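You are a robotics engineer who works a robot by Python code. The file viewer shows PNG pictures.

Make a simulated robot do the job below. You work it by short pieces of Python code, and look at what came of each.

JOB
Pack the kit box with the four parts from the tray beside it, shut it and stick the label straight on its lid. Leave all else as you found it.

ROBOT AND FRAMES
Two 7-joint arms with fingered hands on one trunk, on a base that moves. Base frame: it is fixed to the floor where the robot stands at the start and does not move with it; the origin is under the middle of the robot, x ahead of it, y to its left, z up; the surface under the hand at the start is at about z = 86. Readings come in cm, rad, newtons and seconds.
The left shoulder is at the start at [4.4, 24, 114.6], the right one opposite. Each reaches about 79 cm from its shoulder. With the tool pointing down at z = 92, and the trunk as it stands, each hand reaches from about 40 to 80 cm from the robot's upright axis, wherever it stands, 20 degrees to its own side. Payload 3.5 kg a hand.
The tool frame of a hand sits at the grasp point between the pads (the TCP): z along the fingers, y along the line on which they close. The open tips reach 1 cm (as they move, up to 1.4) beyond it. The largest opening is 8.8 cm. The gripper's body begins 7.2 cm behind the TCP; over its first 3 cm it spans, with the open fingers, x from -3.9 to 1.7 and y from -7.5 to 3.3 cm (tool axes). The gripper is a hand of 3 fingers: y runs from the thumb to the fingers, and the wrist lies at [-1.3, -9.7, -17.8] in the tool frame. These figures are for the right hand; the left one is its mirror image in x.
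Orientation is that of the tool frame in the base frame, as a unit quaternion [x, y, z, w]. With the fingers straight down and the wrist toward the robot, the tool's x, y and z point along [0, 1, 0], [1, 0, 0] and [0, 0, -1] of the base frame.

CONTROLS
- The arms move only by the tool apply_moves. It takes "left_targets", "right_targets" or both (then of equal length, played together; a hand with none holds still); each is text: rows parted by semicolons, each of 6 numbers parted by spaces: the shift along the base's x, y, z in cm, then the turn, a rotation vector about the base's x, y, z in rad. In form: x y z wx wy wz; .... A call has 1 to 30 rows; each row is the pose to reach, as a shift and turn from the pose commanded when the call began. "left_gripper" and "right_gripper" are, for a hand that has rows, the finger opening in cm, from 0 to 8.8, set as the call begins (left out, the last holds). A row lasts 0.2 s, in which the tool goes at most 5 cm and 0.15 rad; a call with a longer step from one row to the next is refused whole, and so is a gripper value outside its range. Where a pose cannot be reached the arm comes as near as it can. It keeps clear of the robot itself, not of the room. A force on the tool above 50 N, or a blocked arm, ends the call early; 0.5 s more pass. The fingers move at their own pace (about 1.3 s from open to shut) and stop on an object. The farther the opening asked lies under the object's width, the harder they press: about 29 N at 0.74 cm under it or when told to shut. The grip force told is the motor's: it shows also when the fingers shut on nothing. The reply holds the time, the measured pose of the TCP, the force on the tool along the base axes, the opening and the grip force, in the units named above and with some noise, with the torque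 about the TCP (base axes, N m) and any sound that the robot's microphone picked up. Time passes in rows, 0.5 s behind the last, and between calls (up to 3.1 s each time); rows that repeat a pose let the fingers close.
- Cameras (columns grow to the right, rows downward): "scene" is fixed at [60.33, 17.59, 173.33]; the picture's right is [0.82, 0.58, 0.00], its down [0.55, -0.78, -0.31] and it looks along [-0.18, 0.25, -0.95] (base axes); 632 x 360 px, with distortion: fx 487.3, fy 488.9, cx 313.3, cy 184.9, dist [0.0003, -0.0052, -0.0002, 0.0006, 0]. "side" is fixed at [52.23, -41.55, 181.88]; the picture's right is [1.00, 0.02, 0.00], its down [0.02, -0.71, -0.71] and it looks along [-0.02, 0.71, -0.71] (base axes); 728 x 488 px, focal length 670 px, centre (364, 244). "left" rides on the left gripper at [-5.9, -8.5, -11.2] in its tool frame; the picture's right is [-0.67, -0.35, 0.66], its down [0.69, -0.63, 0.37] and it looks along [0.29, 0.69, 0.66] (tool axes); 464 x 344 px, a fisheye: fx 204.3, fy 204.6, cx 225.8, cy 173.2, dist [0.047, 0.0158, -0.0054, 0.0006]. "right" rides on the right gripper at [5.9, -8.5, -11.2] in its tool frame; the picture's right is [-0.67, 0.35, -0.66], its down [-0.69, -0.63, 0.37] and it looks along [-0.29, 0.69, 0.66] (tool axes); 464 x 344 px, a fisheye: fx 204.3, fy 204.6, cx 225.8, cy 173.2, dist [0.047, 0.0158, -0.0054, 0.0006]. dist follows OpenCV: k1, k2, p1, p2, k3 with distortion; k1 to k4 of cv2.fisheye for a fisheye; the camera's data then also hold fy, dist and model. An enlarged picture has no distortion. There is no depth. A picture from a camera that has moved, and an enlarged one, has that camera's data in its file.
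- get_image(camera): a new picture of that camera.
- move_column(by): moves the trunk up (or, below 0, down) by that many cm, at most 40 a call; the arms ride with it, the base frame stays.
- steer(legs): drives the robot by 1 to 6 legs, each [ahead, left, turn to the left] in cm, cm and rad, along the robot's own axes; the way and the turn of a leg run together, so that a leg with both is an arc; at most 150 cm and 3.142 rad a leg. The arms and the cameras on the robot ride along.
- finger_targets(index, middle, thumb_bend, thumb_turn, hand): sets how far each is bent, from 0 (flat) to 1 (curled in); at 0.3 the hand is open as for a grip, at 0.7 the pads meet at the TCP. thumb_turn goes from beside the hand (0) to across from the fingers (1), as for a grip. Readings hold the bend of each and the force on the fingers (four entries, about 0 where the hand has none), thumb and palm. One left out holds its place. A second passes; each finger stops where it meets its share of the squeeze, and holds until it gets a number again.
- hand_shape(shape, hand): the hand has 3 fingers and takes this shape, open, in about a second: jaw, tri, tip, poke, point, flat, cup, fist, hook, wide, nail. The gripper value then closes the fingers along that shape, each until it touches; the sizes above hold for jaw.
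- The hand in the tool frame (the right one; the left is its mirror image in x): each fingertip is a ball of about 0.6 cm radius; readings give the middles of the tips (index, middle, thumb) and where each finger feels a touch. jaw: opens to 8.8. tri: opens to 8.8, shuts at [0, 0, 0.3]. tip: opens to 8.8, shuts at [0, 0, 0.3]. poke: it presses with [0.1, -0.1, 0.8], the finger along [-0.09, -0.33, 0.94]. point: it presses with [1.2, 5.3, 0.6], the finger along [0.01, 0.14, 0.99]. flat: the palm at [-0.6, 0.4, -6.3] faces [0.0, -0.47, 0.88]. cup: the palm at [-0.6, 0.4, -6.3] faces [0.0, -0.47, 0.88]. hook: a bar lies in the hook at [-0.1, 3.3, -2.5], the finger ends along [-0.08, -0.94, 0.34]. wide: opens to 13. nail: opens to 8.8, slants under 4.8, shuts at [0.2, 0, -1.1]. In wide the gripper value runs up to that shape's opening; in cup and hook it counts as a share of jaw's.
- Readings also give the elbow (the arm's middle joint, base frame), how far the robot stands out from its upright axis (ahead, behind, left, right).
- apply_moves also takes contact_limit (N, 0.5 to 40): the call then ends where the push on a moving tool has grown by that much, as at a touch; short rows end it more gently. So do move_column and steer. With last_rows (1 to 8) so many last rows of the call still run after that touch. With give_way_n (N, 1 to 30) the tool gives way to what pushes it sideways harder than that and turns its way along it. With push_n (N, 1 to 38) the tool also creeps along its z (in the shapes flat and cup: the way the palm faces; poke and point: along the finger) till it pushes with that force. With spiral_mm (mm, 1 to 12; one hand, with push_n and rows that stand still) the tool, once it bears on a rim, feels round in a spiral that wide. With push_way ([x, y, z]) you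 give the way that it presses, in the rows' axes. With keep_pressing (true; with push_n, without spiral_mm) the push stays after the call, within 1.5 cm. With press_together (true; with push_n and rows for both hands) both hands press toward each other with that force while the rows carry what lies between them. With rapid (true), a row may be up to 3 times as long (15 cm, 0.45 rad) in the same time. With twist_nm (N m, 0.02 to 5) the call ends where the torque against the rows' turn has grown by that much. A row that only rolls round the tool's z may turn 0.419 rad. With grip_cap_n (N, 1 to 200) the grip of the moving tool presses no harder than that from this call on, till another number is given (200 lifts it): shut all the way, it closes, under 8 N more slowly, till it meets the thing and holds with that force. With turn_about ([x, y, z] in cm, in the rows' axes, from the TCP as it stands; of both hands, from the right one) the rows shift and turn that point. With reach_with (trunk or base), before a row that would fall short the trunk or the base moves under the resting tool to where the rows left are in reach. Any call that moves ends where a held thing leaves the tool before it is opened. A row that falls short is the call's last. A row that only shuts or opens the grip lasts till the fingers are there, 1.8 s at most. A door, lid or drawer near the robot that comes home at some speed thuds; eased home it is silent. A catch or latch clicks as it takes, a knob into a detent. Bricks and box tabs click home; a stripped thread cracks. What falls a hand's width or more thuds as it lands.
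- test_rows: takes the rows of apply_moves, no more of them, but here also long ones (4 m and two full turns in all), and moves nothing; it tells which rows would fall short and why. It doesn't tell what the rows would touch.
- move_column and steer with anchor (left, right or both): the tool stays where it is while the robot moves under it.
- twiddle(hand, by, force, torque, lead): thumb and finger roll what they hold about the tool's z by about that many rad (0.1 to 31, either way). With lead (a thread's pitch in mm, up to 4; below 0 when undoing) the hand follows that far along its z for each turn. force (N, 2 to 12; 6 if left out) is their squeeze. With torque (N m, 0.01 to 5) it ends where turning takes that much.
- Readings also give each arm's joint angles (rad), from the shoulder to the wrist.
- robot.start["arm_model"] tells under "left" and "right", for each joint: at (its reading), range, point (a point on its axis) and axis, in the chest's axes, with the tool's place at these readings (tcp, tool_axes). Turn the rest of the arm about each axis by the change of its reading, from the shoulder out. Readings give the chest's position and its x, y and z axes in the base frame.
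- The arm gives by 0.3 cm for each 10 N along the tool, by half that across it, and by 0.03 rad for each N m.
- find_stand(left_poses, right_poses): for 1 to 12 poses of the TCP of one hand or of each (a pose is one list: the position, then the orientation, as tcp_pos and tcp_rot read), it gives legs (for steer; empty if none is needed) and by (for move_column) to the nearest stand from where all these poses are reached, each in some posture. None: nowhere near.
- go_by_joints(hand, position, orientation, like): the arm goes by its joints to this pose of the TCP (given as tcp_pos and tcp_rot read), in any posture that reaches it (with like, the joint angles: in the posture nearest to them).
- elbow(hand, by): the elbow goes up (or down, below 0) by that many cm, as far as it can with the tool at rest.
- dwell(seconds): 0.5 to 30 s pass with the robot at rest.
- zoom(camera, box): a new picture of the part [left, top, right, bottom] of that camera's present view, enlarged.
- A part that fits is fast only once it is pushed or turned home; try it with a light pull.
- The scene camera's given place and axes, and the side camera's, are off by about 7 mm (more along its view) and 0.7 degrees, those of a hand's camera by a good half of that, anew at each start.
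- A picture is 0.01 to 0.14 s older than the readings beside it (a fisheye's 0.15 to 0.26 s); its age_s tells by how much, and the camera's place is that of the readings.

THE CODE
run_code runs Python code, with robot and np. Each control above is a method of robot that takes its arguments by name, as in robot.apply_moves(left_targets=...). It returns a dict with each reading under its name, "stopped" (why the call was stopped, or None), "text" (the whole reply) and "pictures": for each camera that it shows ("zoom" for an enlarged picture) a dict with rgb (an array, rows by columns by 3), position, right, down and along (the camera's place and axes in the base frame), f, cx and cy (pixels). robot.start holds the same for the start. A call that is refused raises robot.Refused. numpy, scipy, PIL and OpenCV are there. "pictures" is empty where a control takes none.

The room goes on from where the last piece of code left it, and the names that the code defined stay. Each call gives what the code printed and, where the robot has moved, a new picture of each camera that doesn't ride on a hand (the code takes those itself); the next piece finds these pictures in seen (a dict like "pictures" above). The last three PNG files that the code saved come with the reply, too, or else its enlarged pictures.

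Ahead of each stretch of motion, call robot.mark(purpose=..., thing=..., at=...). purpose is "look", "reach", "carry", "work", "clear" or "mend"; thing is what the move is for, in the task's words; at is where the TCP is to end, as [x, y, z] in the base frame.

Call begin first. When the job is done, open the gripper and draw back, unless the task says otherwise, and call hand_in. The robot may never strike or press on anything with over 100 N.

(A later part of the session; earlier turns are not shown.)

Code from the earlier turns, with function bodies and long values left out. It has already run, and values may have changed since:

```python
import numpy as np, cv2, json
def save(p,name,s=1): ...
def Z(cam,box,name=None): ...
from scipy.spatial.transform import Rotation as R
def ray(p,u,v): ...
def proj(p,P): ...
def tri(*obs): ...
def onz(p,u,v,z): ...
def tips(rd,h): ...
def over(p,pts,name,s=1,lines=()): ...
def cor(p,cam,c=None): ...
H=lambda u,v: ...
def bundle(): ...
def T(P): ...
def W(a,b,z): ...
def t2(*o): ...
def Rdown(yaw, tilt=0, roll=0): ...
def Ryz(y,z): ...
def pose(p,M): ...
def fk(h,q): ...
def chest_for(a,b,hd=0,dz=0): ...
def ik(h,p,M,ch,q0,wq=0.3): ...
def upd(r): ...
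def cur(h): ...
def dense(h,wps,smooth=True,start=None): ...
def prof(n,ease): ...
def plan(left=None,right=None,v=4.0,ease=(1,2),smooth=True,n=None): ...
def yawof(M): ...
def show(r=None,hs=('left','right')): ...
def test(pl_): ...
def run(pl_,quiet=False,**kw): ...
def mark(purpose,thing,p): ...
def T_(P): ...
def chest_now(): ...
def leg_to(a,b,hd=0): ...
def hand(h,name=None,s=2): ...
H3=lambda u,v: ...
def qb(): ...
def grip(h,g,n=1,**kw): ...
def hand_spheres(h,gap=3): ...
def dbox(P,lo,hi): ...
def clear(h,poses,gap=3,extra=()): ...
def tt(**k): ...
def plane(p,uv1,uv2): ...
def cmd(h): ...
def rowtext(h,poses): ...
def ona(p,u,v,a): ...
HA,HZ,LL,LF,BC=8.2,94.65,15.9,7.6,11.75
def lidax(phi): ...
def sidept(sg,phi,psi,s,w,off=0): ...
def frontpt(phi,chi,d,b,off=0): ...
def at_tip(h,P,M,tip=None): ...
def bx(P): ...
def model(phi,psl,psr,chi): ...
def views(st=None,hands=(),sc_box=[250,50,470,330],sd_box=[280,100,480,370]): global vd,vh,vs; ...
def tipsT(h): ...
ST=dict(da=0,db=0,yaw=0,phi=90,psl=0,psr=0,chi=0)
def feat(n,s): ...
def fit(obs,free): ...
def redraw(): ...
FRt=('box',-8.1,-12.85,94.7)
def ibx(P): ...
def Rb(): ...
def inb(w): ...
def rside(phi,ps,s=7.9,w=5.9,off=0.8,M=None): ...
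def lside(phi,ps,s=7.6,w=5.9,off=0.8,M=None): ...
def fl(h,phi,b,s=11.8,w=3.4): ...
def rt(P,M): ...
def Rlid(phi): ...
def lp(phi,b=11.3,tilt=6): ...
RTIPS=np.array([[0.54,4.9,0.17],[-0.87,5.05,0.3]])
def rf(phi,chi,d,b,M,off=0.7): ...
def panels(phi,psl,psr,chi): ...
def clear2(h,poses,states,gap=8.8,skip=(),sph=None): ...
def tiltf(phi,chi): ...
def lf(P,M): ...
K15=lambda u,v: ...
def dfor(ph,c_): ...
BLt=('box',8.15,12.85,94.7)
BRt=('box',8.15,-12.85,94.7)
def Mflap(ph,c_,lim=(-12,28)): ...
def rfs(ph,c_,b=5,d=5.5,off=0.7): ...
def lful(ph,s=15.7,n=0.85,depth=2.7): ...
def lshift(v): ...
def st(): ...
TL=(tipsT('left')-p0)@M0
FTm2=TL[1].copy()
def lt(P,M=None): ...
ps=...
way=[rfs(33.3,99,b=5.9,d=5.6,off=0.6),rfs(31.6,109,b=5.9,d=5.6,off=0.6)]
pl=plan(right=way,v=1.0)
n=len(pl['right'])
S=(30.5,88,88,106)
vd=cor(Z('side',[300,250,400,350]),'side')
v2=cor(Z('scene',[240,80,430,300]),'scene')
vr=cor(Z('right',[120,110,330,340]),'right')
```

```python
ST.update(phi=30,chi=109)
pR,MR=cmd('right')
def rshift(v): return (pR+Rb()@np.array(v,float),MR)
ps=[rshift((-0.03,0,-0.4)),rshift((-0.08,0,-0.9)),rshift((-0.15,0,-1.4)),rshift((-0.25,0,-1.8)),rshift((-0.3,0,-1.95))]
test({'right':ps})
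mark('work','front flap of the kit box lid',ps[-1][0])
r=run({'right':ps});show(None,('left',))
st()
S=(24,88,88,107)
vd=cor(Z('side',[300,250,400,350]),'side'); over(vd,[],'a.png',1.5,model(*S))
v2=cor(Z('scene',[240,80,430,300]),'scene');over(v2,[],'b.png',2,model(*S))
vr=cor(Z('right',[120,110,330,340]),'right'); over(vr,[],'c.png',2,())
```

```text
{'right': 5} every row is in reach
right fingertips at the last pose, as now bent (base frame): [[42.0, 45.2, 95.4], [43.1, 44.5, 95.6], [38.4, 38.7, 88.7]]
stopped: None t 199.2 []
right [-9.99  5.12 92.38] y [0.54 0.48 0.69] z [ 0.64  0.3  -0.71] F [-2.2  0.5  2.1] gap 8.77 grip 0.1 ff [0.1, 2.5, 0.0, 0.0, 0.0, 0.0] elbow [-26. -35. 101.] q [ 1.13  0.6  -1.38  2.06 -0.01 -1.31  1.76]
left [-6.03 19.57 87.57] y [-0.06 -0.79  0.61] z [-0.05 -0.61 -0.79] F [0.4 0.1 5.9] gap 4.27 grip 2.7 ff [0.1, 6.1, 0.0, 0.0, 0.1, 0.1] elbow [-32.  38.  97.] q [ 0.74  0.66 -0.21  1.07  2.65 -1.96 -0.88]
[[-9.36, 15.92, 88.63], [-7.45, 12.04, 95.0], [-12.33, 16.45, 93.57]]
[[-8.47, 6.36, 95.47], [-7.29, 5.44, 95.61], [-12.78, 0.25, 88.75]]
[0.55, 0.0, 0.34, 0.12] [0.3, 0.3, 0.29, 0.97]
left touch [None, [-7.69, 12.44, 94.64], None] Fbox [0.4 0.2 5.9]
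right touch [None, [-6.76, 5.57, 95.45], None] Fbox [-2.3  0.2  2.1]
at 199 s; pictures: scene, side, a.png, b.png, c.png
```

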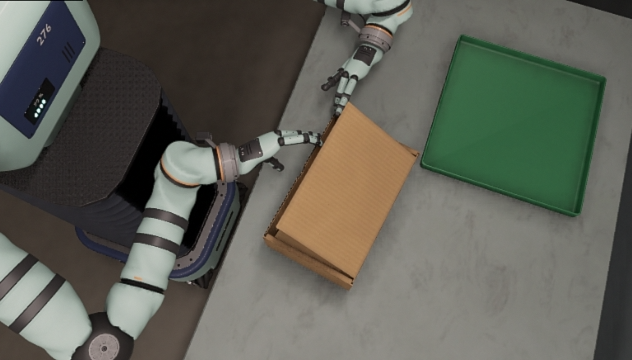

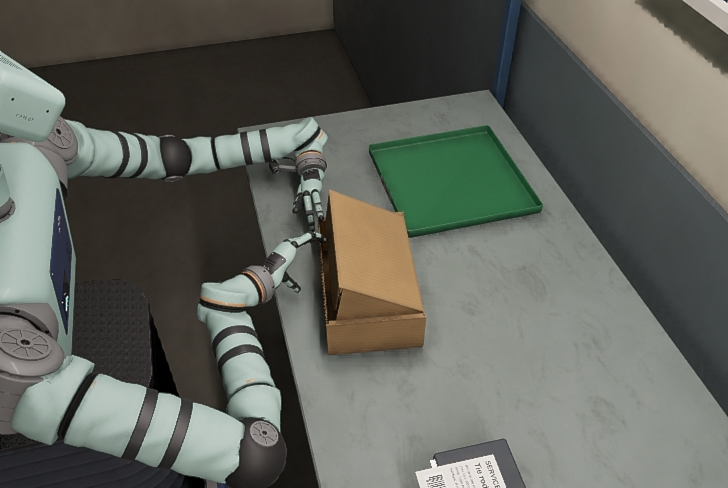

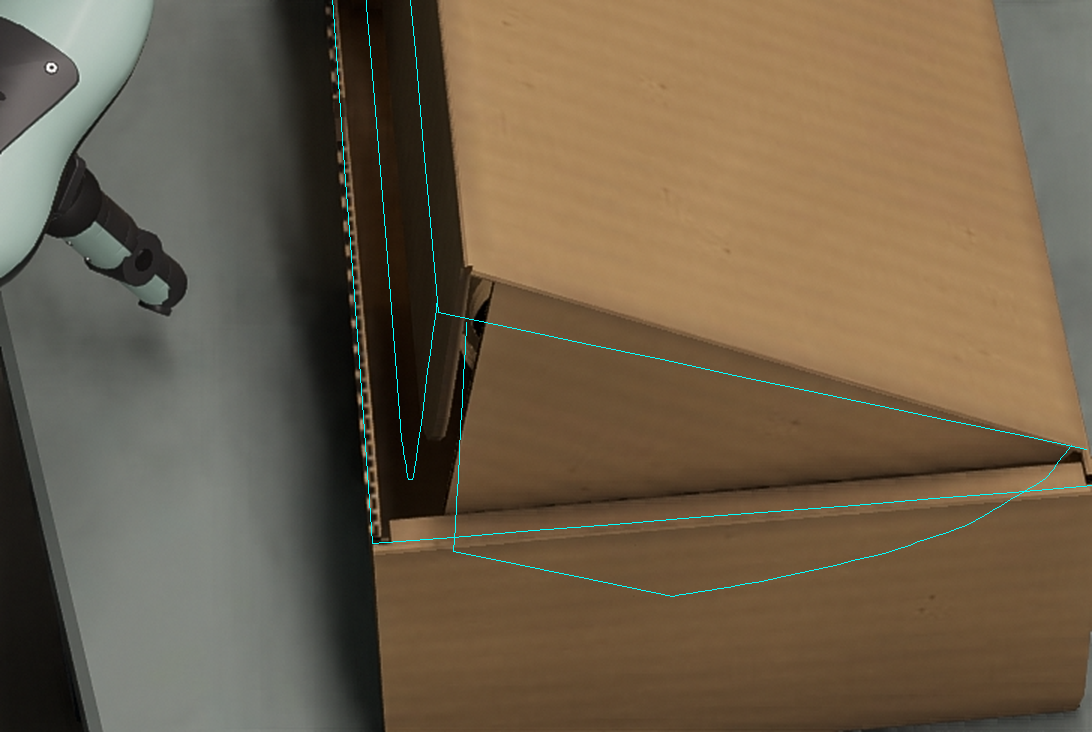

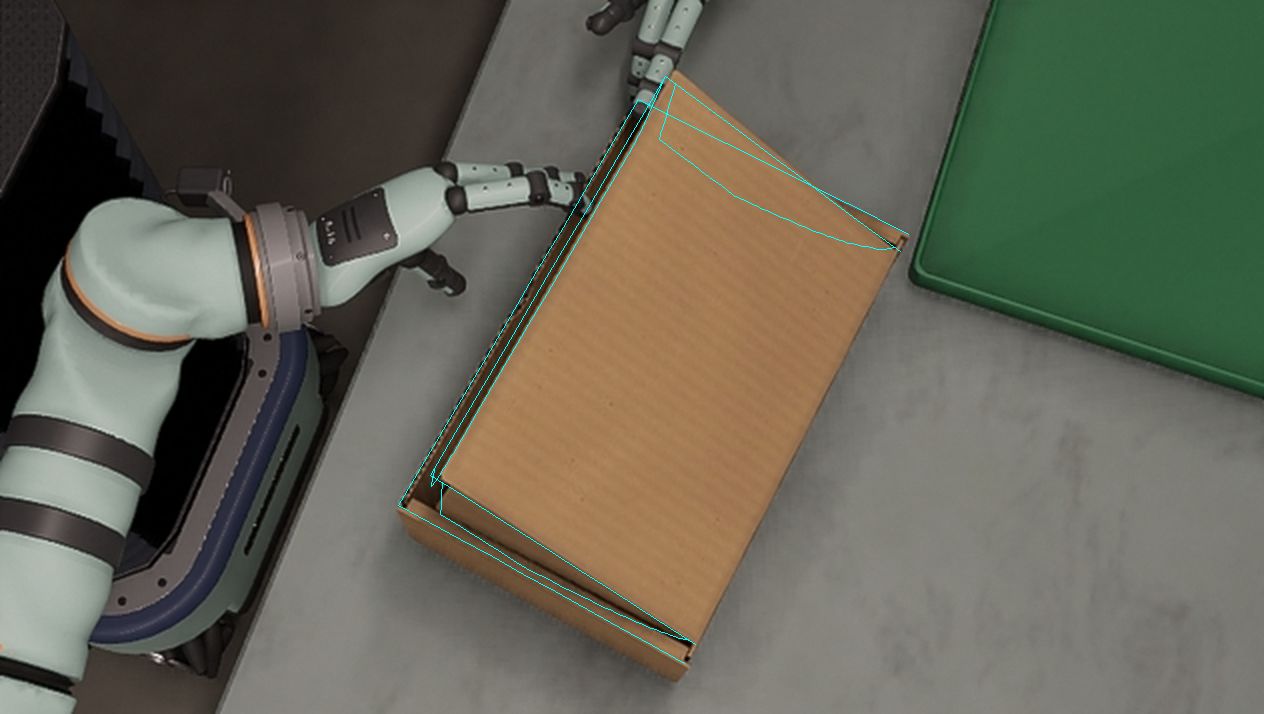

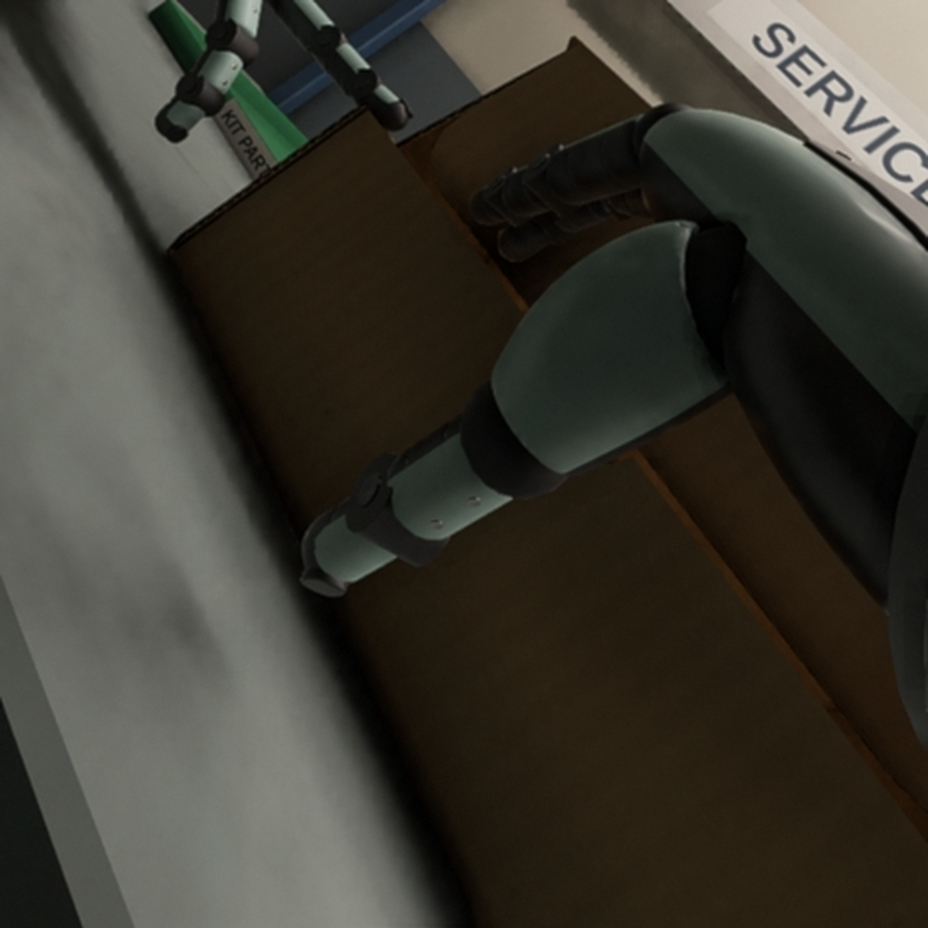

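```python
ST.update(phi=30,chi=111)
pL,ML=cmd('left');t0=ibx(pL+ML@FTm2);print(t0)
def onlid(ph,s=13,b=10.3,off=0.75):
    es,en=lidax(ph);return np.array([HA,b,HZ])+s*es-off*en
print(onlid(30),onlid(22))
way=[lt((-7.5,12.3,95.6)),lt((-7.3,13.2,97.5)),lt((-5.5,13.4,100.8)),lt((-3.4,12.8,103.0)),lt((-2.8,10.9,102.9)),lt(onlid(30)+[0,0,0.3])]
pl=plan(left=way,v=2.6);print(len(pl['left']));test(pl)
for p,M in pl['left']: print([ibx(p+M@t).round(2).tolist() for t in TL])
mark('reach','lid of the kit box',way[-1][0])
r=run(pl);show(None,('right',))
st()
S=(30,88,88,111)
vd=cor(Z('side',[280,160,440,350]),'side'); over(vd,[],'a.png',1.5,model(*S))
v2=cor(Z('scene',[240,60,430,300]),'scene');over(v2,[],'b.png',2,model(*S))
vr=cor(Z('right',[120,90,330,340]),'right'); over(vr,[],'c.png',2,())
```

```text
[-7.64488741 12.059695   93.7485194 ]
[ -2.68333025  10.3        101.79951905] [ -3.57243516  10.3        100.21527361]
7
{'left': 7} every row is in reach
left fingertips at the last pose, as now bent (base frame): [[45.1, 53.6, 96.6], [47.4, 49.9, 103.0], [42.1, 53.7, 101.6]]
[[-9.27, 16.09, 89.86], [-7.53, 12.24, 95.31], [-12.24, 16.56, 94.78]]
[[-9.03, 17.05, 92.11], [-7.28, 13.2, 97.56], [-12.0, 17.52, 97.03]]
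[[-7.94, 17.19, 94.33], [-6.19, 13.34, 99.78], [-10.91, 17.66, 99.25]]
[[-6.47, 17.2, 96.33], [-4.72, 13.36, 101.78], [-9.44, 17.68, 101.25]]
[[-4.93, 16.14, 97.54], [-3.18, 12.29, 102.99], [-7.9, 16.61, 102.46]]
[[-4.51, 14.57, 97.35], [-2.76, 10.72, 102.8], [-7.48, 15.04, 102.27]]
[[-4.43, 14.15, 96.65], [-2.68, 10.3, 102.1], [-7.4, 14.62, 101.57]]
stopped: None t 201.1 []
left [-1.49 17.1  95.69] y [-0.06 -0.79  0.6 ] z [-0.05 -0.6  -0.8 ] F [0.9 1.3 2.3] gap 4.24 grip 0.8 ff [0.0, 2.1, 0.1, 0.0, 0.0, 0.0] elbow [-27.  36. 101.] q [ 0.96  0.64 -0.19  0.98  2.64 -2.   -0.72]
right [-9.96  5.15 92.33] y [0.54 0.48 0.69] z [ 0.63  0.3  -0.71] F [-1.   0.2  0.8] gap 8.77 grip 0.1 ff [0.0, 1.5, 0.0, 0.0, 0.1, 0.1] elbow [-26. -35. 102.] q [ 1.12  0.6  -1.38  2.06 -0.01 -1.31  1.76]
[[-4.46, 14.23, 96.74], [-2.65, 10.31, 102.45], [-7.42, 14.67, 101.64]]
[[-8.45, 6.41, 95.41], [-7.4, 5.5, 95.56], [-12.76, 0.28, 88.71]]
[0.55, 0.0, 0.33, 0.16] [0.3, 0.31, 0.29, 0.97]
left touch [None, [-2.99, 11.74, 102.08], None] Fbox [0.7 1.4 2.3]
right touch [None, [-6.8, 5.64, 95.3], None] Fbox [-1.   0.   0.8]
at 201 s; pictures: scene, side, a.png, b.png, c.png
```

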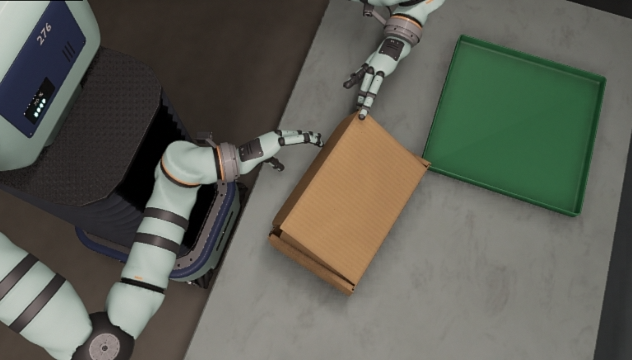

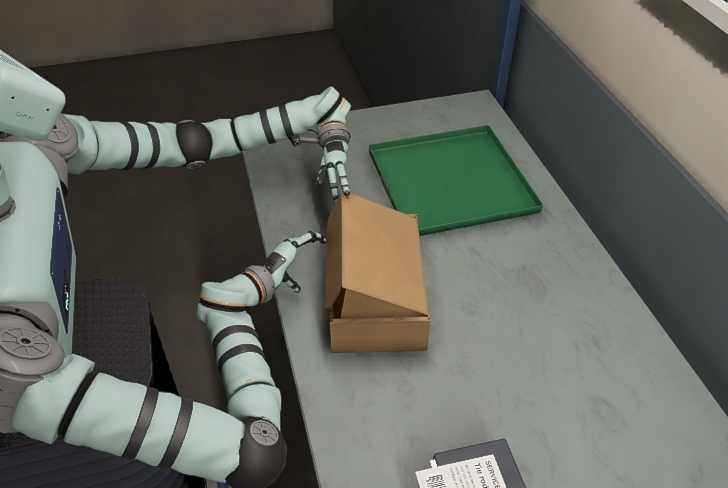

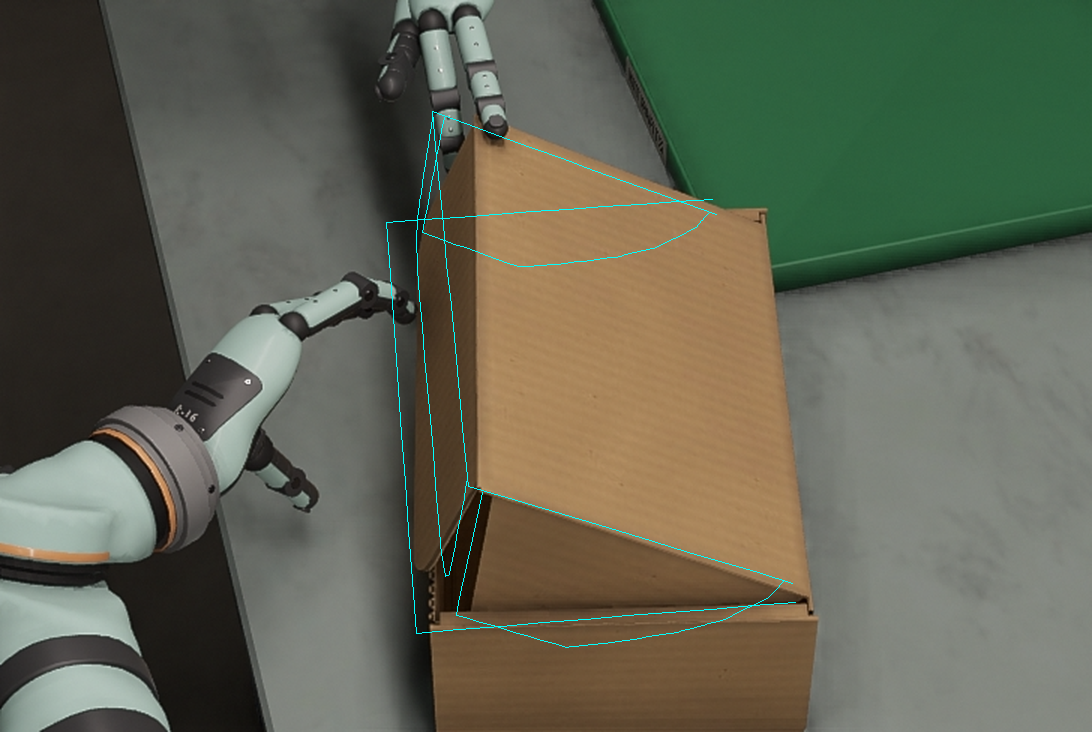

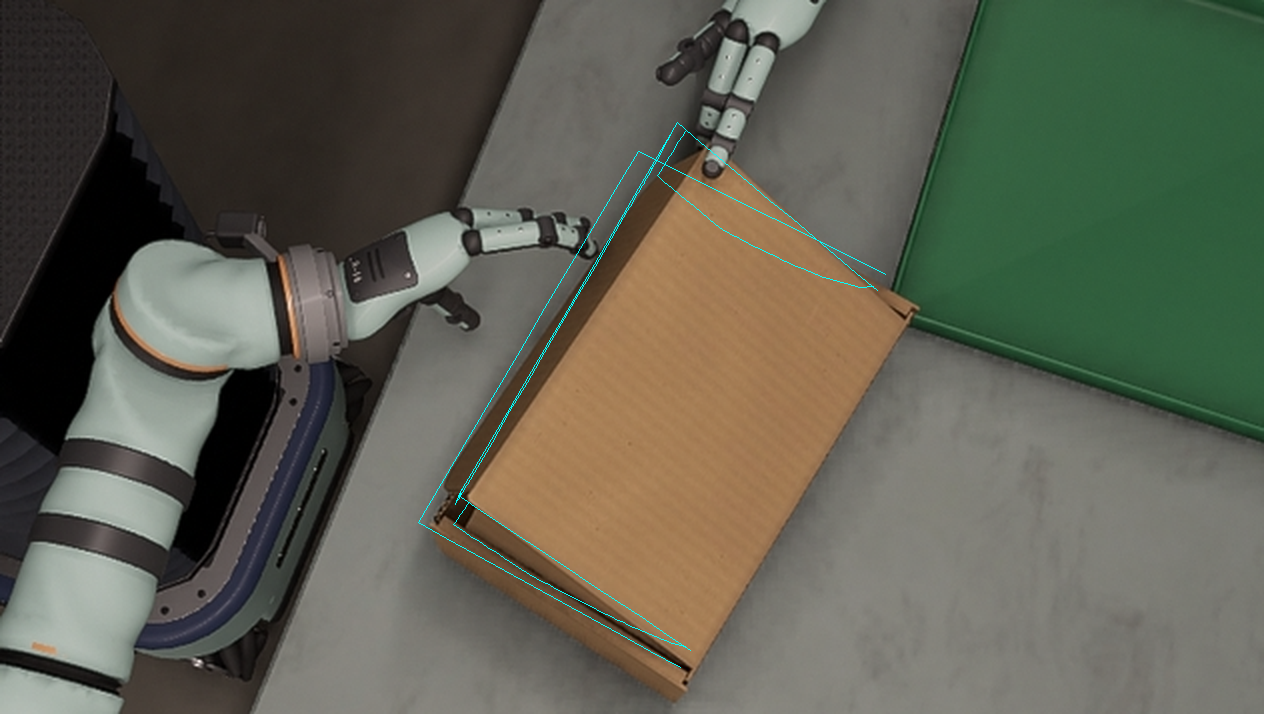

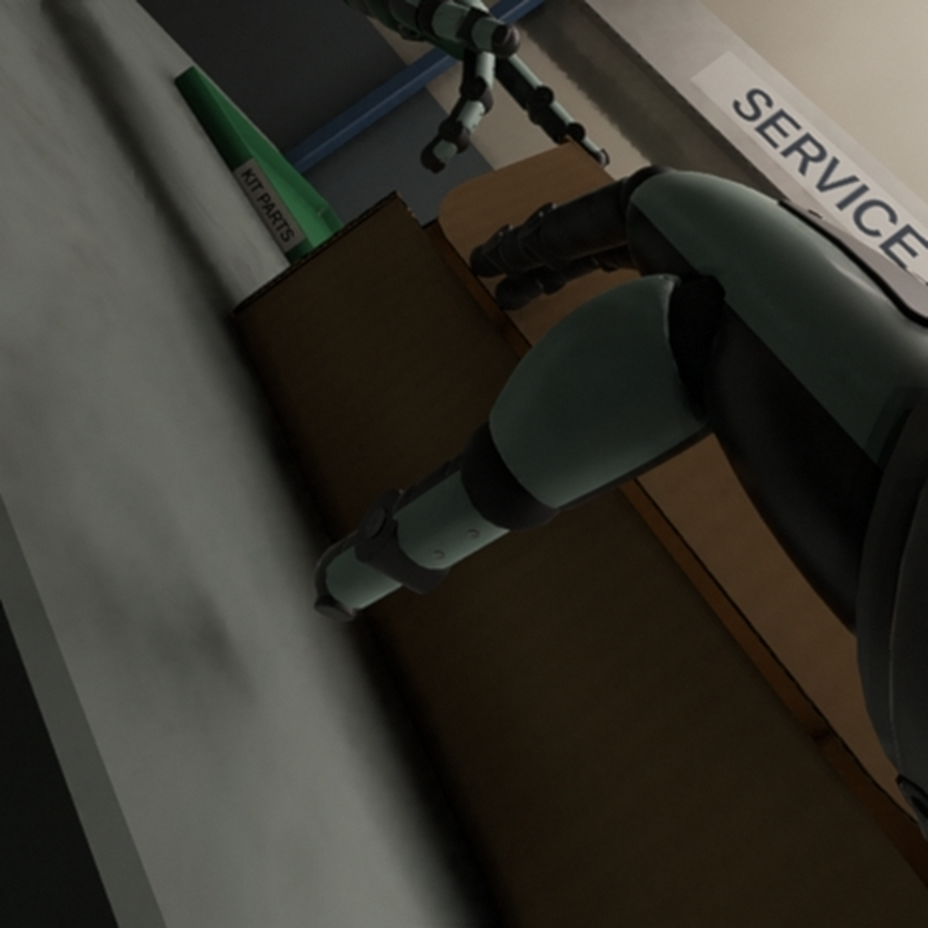

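```python
fit([(v2,2,(918,309),BLt),(v2,2,(686,686),BRt),(v2,2,(431,524),FRt),(vd,1.5,(430,628),FRt),(vd,1.5,(817,618),BRt),(vd,1.5,(766,209),BLt),
 (vd,1.5,(477,487),('F',0,-11.35)),(v2,2,(468,493),('F',0,-11.35)),(vd,1.5,(475,125),('F',0,11.35)),(vd,1.5,(417,556),('F',7.6,-9.2))],['da','db','yaw','phi','chi'])
st();S=(ST['phi'],88,88,ST['chi'])
print('BL corner T',bx(np.array([8.2,12.9,90])),'crease',frontpt(S[0],S[3],0,0),'tip',frontpt(S[0],S[3],7.6,0))
vd=cor(Z('side',[300,255,380,335]),'side'); over(vd,[],'a.png',1.5,model(*S))
over(v2,[],'b.png',2,model(*S))
vr=cor(Z('right',[170,100,270,200]),'right'); over(vr,[],'c.png',2,model(*S))
```

```text
{'da': 1.39, 'db': -0.34, 'yaw': -13.84, 'phi': 27.05, 'psl': 88.0, 'psr': 88.0, 'chi': 95.26} res [-0.2, -0.6, -1.5, 1.3, 0.2, -0.1, 1.0, -1.1, -2.7, -0.1, -0.8, -0.0, 0.1, 0.2, 1.6, 0.2, 1.0, -0.4, -0.2, 1.6]
[[-7.1, 14.09, 96.74], [-5.01, 10.31, 102.45], [-10.08, 14.3, 101.64]]
[[-10.5, 5.99, 95.41], [-9.39, 5.16, 95.56], [-14.35, -0.44, 88.71]]
[0.55, 0.0, 0.33, 0.16] [0.3, 0.31, 0.29, 0.97]
left touch [None, [-5.45, 11.71, 102.08], None] Fbox [0.6 1.5 2.3]
right touch [None, [-8.81, 5.35, 95.3], None] Fbox [-1.  -0.1  0.8]
BL corner T [12.43494172 10.22796748 90.        ] crease [ -5.96058934   0.         101.8810241 ] tip [-8.7818418   0.         94.82407472]
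at 201 s; pictures: a.png, b.png, c.png
```

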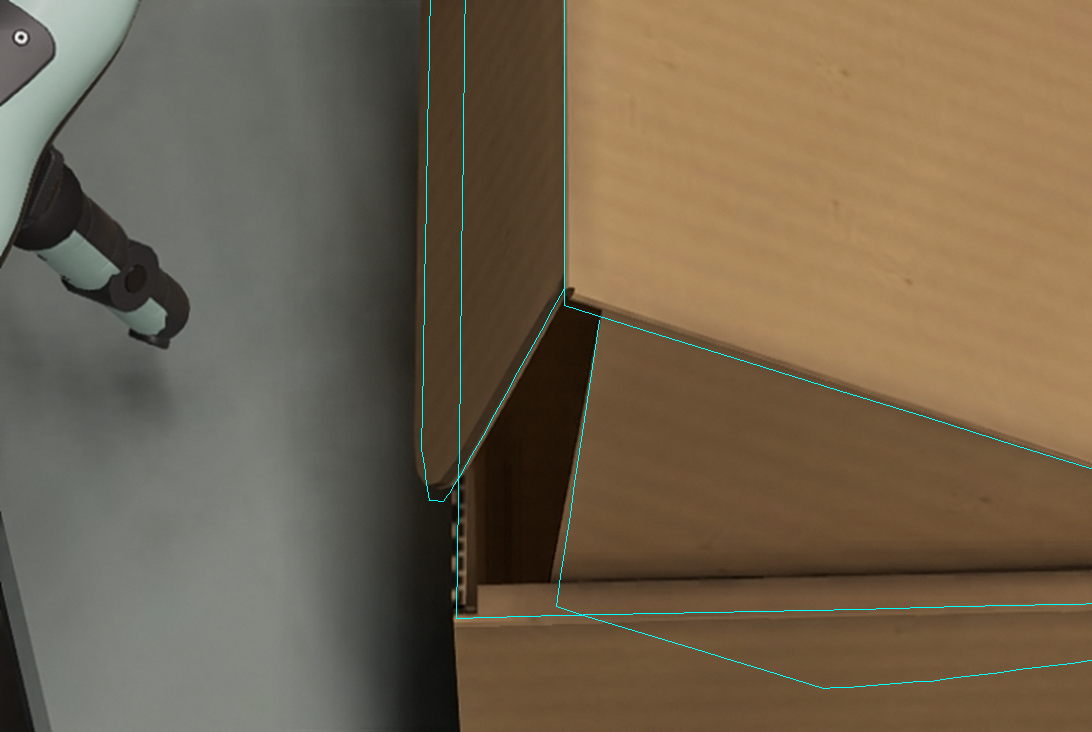

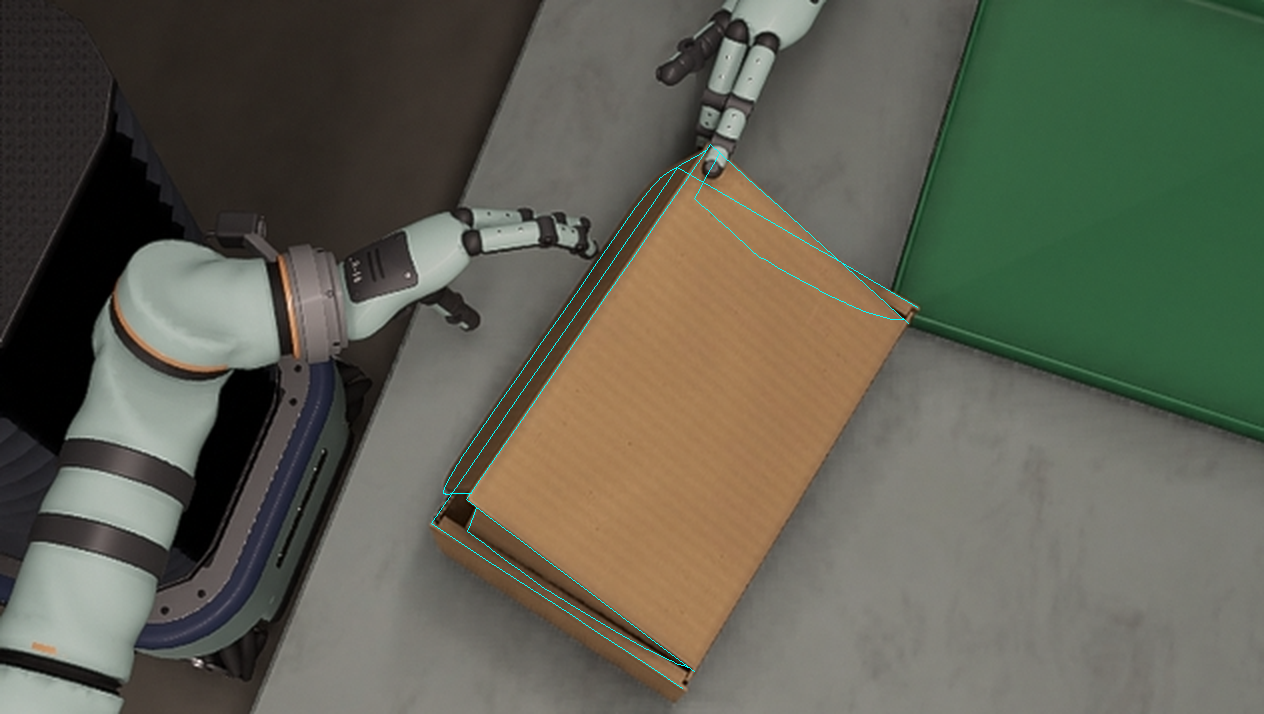

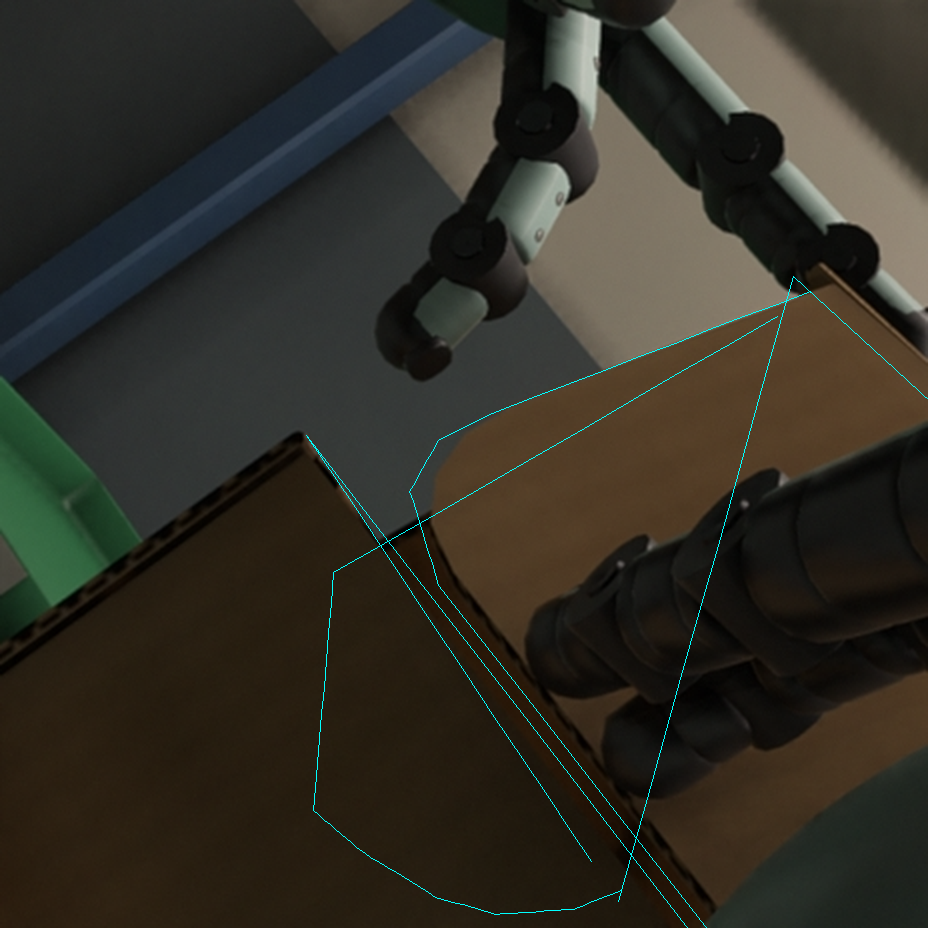

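```python
pL,ML=cmd('left');t0=ibx(pL+ML@FTm2);pR,MR=cmd('right');tr=ibx(pR+MR@RTIPS[1]);print(t0,tr)
def rm(P,M=None):
    M=MR if M is None else M
    return (bx(np.array(P,float))-M@RTIPS[1],M)
tg=onlid(30.5,7.5,10.3)
Rw=[rm((-9.2,5.15,96.3)),rm((-9.1,5.15,97.3)),rm((-9.0,5.15,98.1)),rm((-8.95,5.15,98.6))]+[rm((-8.9,5.15,98.7))]*5
Lw=[lt(t0),lt(t0+[0.1,0,0.2]),lt(t0+[0.7,0.1,1.0]),lt((-2.6,10.4,103.3)),lt((-0.5,10.4,102.4)),lt((1.3,10.3,101.2)),lt(tg+[0.15,0,1.0]),lt(tg+[0.05,0,0.3]),lt(tg+[-0.1,0,-0.15])]
pl={'left':Lw,'right':Rw};test(pl);print(tg)
for p,M in pl['left']: print([ibx(p+M@t).round(2).tolist() for t in TL])
print([ (round(a,1), round(94.65+(8.2-a)*np.tan(np.radians(34))+0.9,1)) for a in (-4.2,-2.6,-0.5,1.3,2.3)])
```

```text
[ -4.99928091  10.32095453 102.02488973] [-9.43682938  5.02350922 95.6743815 ]
{'left': 9, 'right': 9} left hand would fall short: row 6, 7, 8, 9 (row 6: the arm is stretched; short by 1.4 cm and 0.0 rad; the last pose is in reach with the trunk moved by -15.0 cm; with reach_with the robot looks for a place from which the rows are in reach)
left fingertips at the last pose, as now bent (base frame): [[52.1, 53.9, 93.6], [54.3, 50.1, 99.3], [49.1, 53.9, 98.5]]
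right fingertips at the last pose, as now bent (base frame): [[42.5, 45.4, 98.5], [43.7, 44.6, 98.5], [39.0, 38.9, 91.7]]
[ 2.11843507 10.3        99.10275959]
[[-7.04, 14.05, 96.6], [-5.0, 10.32, 102.02], [-10.02, 14.29, 101.53]]
[[-6.94, 14.05, 96.8], [-4.9, 10.32, 102.22], [-9.92, 14.29, 101.73]]
[[-6.34, 14.15, 97.6], [-4.3, 10.42, 103.02], [-9.32, 14.39, 102.53]]
[[-4.64, 14.13, 97.87], [-2.6, 10.4, 103.3], [-7.62, 14.37, 102.8]]
[[-2.54, 14.13, 96.97], [-0.5, 10.4, 102.4], [-5.52, 14.37, 101.9]]
[[-0.74, 14.03, 95.77], [1.3, 10.3, 101.2], [-3.72, 14.27, 100.7]]
[[0.23, 14.03, 94.67], [2.27, 10.3, 100.1], [-2.75, 14.27, 99.61]]
[[0.13, 14.03, 93.97], [2.17, 10.3, 99.4], [-2.85, 14.27, 98.91]]
[[-0.02, 14.03, 93.52], [2.02, 10.3, 98.95], [-3.0, 14.27, 98.46]]
[(-4.2, np.float64(103.9)), (-2.6, np.float64(102.8)), (-0.5, np.float64(101.4)), (1.3, np.float64(100.2)), (2.3, np.float64(99.5))]
at 201 s; pictures: scene, side
```

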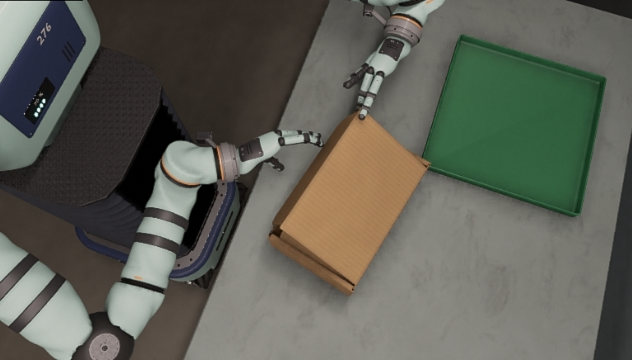

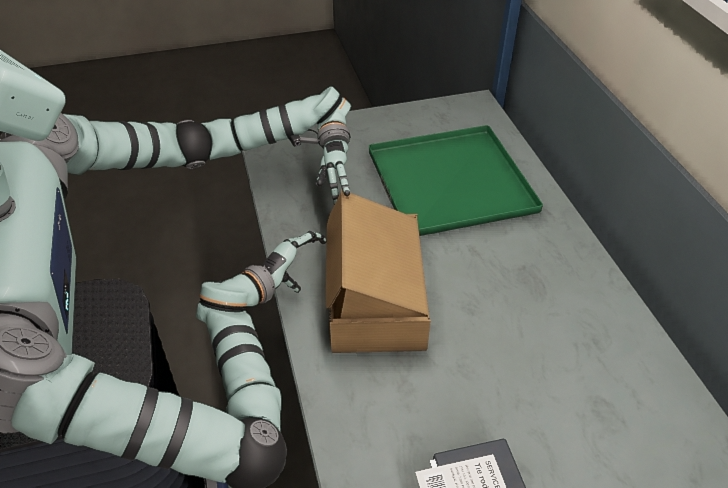

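```python
def Mleft(dy,dt): return R.from_euler('z',dy,degrees=True).as_matrix()@ML@R.from_euler('x',dt,degrees=True).as_matrix()
for dy,dt in((8,15),(8,22),(12,15),(12,22),(15,25)):
    M=Mleft(dy,dt);w=lt(tg,M);w2=lt(onlid(18,7.5)-[0,0,0.8],M)
    t=robot.test_rows(left_targets=rowtext('left',[w,w2]))['text'].split('\n')[0]
    print(dy,dt,M[:,1].round(2),[ibx(w[0]+M@t_).round(2).tolist() for t_ in TL],t)
```

```text
8 15 [ 0.05 -0.92  0.38] [[-0.79, 14.93, 94.9], [2.12, 10.3, 99.1], [-3.39, 13.5, 99.84]] every row is in reach
8 22 [ 0.06 -0.96  0.26] [[-0.93, 15.38, 95.57], [2.12, 10.3, 99.1], [-3.35, 13.39, 100.41]] every row is in reach
12 15 [ 0.12 -0.92  0.38] [[-1.11, 14.71, 94.9], [2.12, 10.3, 99.1], [-3.6, 13.11, 99.84]] every row is in reach
12 22 [ 0.12 -0.96  0.26] [[-1.28, 15.16, 95.57], [2.12, 10.3, 99.1], [-3.56, 13.0, 100.41]] every row is in reach
15 25 [ 0.17 -0.96  0.21] [[-1.6, 15.13, 95.88], [2.12, 10.3, 99.1], [-3.66, 12.63, 100.65]] every row is in reach
at 201 s; pictures: scene, side
```

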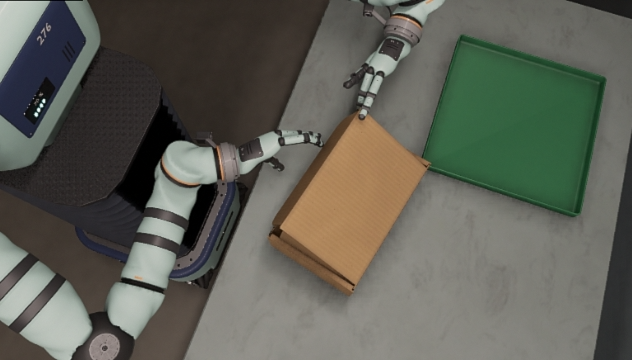

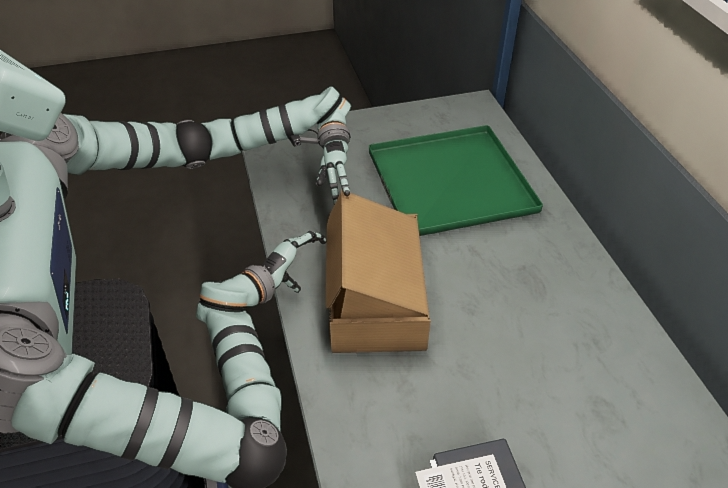

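```python
tg=onlid(30.5,7.5,10.0,0.4)
fr=[0,0,0.1,0.35,0.6,0.85,1,1,1]
P=[t0,t0+[0.1,0,0.2],t0+[0.7,0.1,1.1],(-2.6,10.3,103.4),(-0.5,10.2,102.4),(1.3,10.1,101.2),tg+[0.45,0,1.2],tg+[0.2,0,0.45],tg]
Lw=[lt(p,Mleft(8*f,18*f)) for p,f in zip(P,fr)]
pl={'left':Lw,'right':Rw};test(pl)
ML2=Lw[-1][1]
mark('mend','lid and front flap of the kit box',Lw[-1][0])
r=run(pl)
st()
S=(30.5,88,88,88)
vd=cor(Z('side',[280,160,440,350]),'side'); over(vd,[],'a.png',1.5,model(*S))
v2=cor(Z('scene',[240,60,430,300]),'scene');over(v2,[],'b.png',2,model(*S))
vr=cor(Z('right',[120,90,330,340]),'right'); over(vr,[],'c.png',2,model(*S))
```

```text
{'left': 9, 'right': 9} every row is in reach
left fingertips at the last pose, as now bent (base frame): [[51.0, 54.6, 94.9], [54.3, 49.8, 99.1], [48.6, 52.8, 99.8]]
right fingertips at the last pose, as now bent (base frame): [[42.5, 45.4, 98.5], [43.7, 44.6, 98.5], [39.0, 38.9, 91.7]]
stopped: None t 203.2 []
left [ 4.3  16.6  94.51] y [ 0.06 -0.94  0.33] z [ 0.02 -0.33 -0.94] F [1.3 0.8 3.1] gap 4.24 grip 1.5 ff [0.1, 2.7, 0.0, 0.0, 0.0, 0.0] elbow [-24.  33. 105.] q [ 1.16  0.61 -0.31  0.82  2.29 -1.87 -0.72]
right [-9.57  4.98 95.37] y [0.54 0.49 0.69] z [ 0.63  0.3  -0.71] F [-0.4 -0.1 -0.7] gap 8.77 grip 0.0 ff [0.0, 1.5, 0.0, 0.0, 0.0, 0.0] elbow [-25. -35. 103.] q [ 1.18  0.63 -1.34  2.11  0.09 -1.34  1.74]
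[[-1.0, 14.78, 94.86], [2.12, 9.79, 99.22], [-3.51, 13.1, 99.73]]
[[-10.09, 5.91, 98.45], [-9.08, 5.13, 98.65], [-13.93, -0.52, 91.75]]
[0.55, 0.0, 0.33, 0.16] [0.3, 0.3, 0.29, 0.97]
left touch [None, [1.31, 11.18, 99.08], None] Fbox [1.  1.1 3.1]
right touch [None, [-8.26, 5.26, 98.38], None] Fbox [-0.4 -0.2 -0.7]
at 203 s; pictures: scene, side, a.png, b.png, c.png
```

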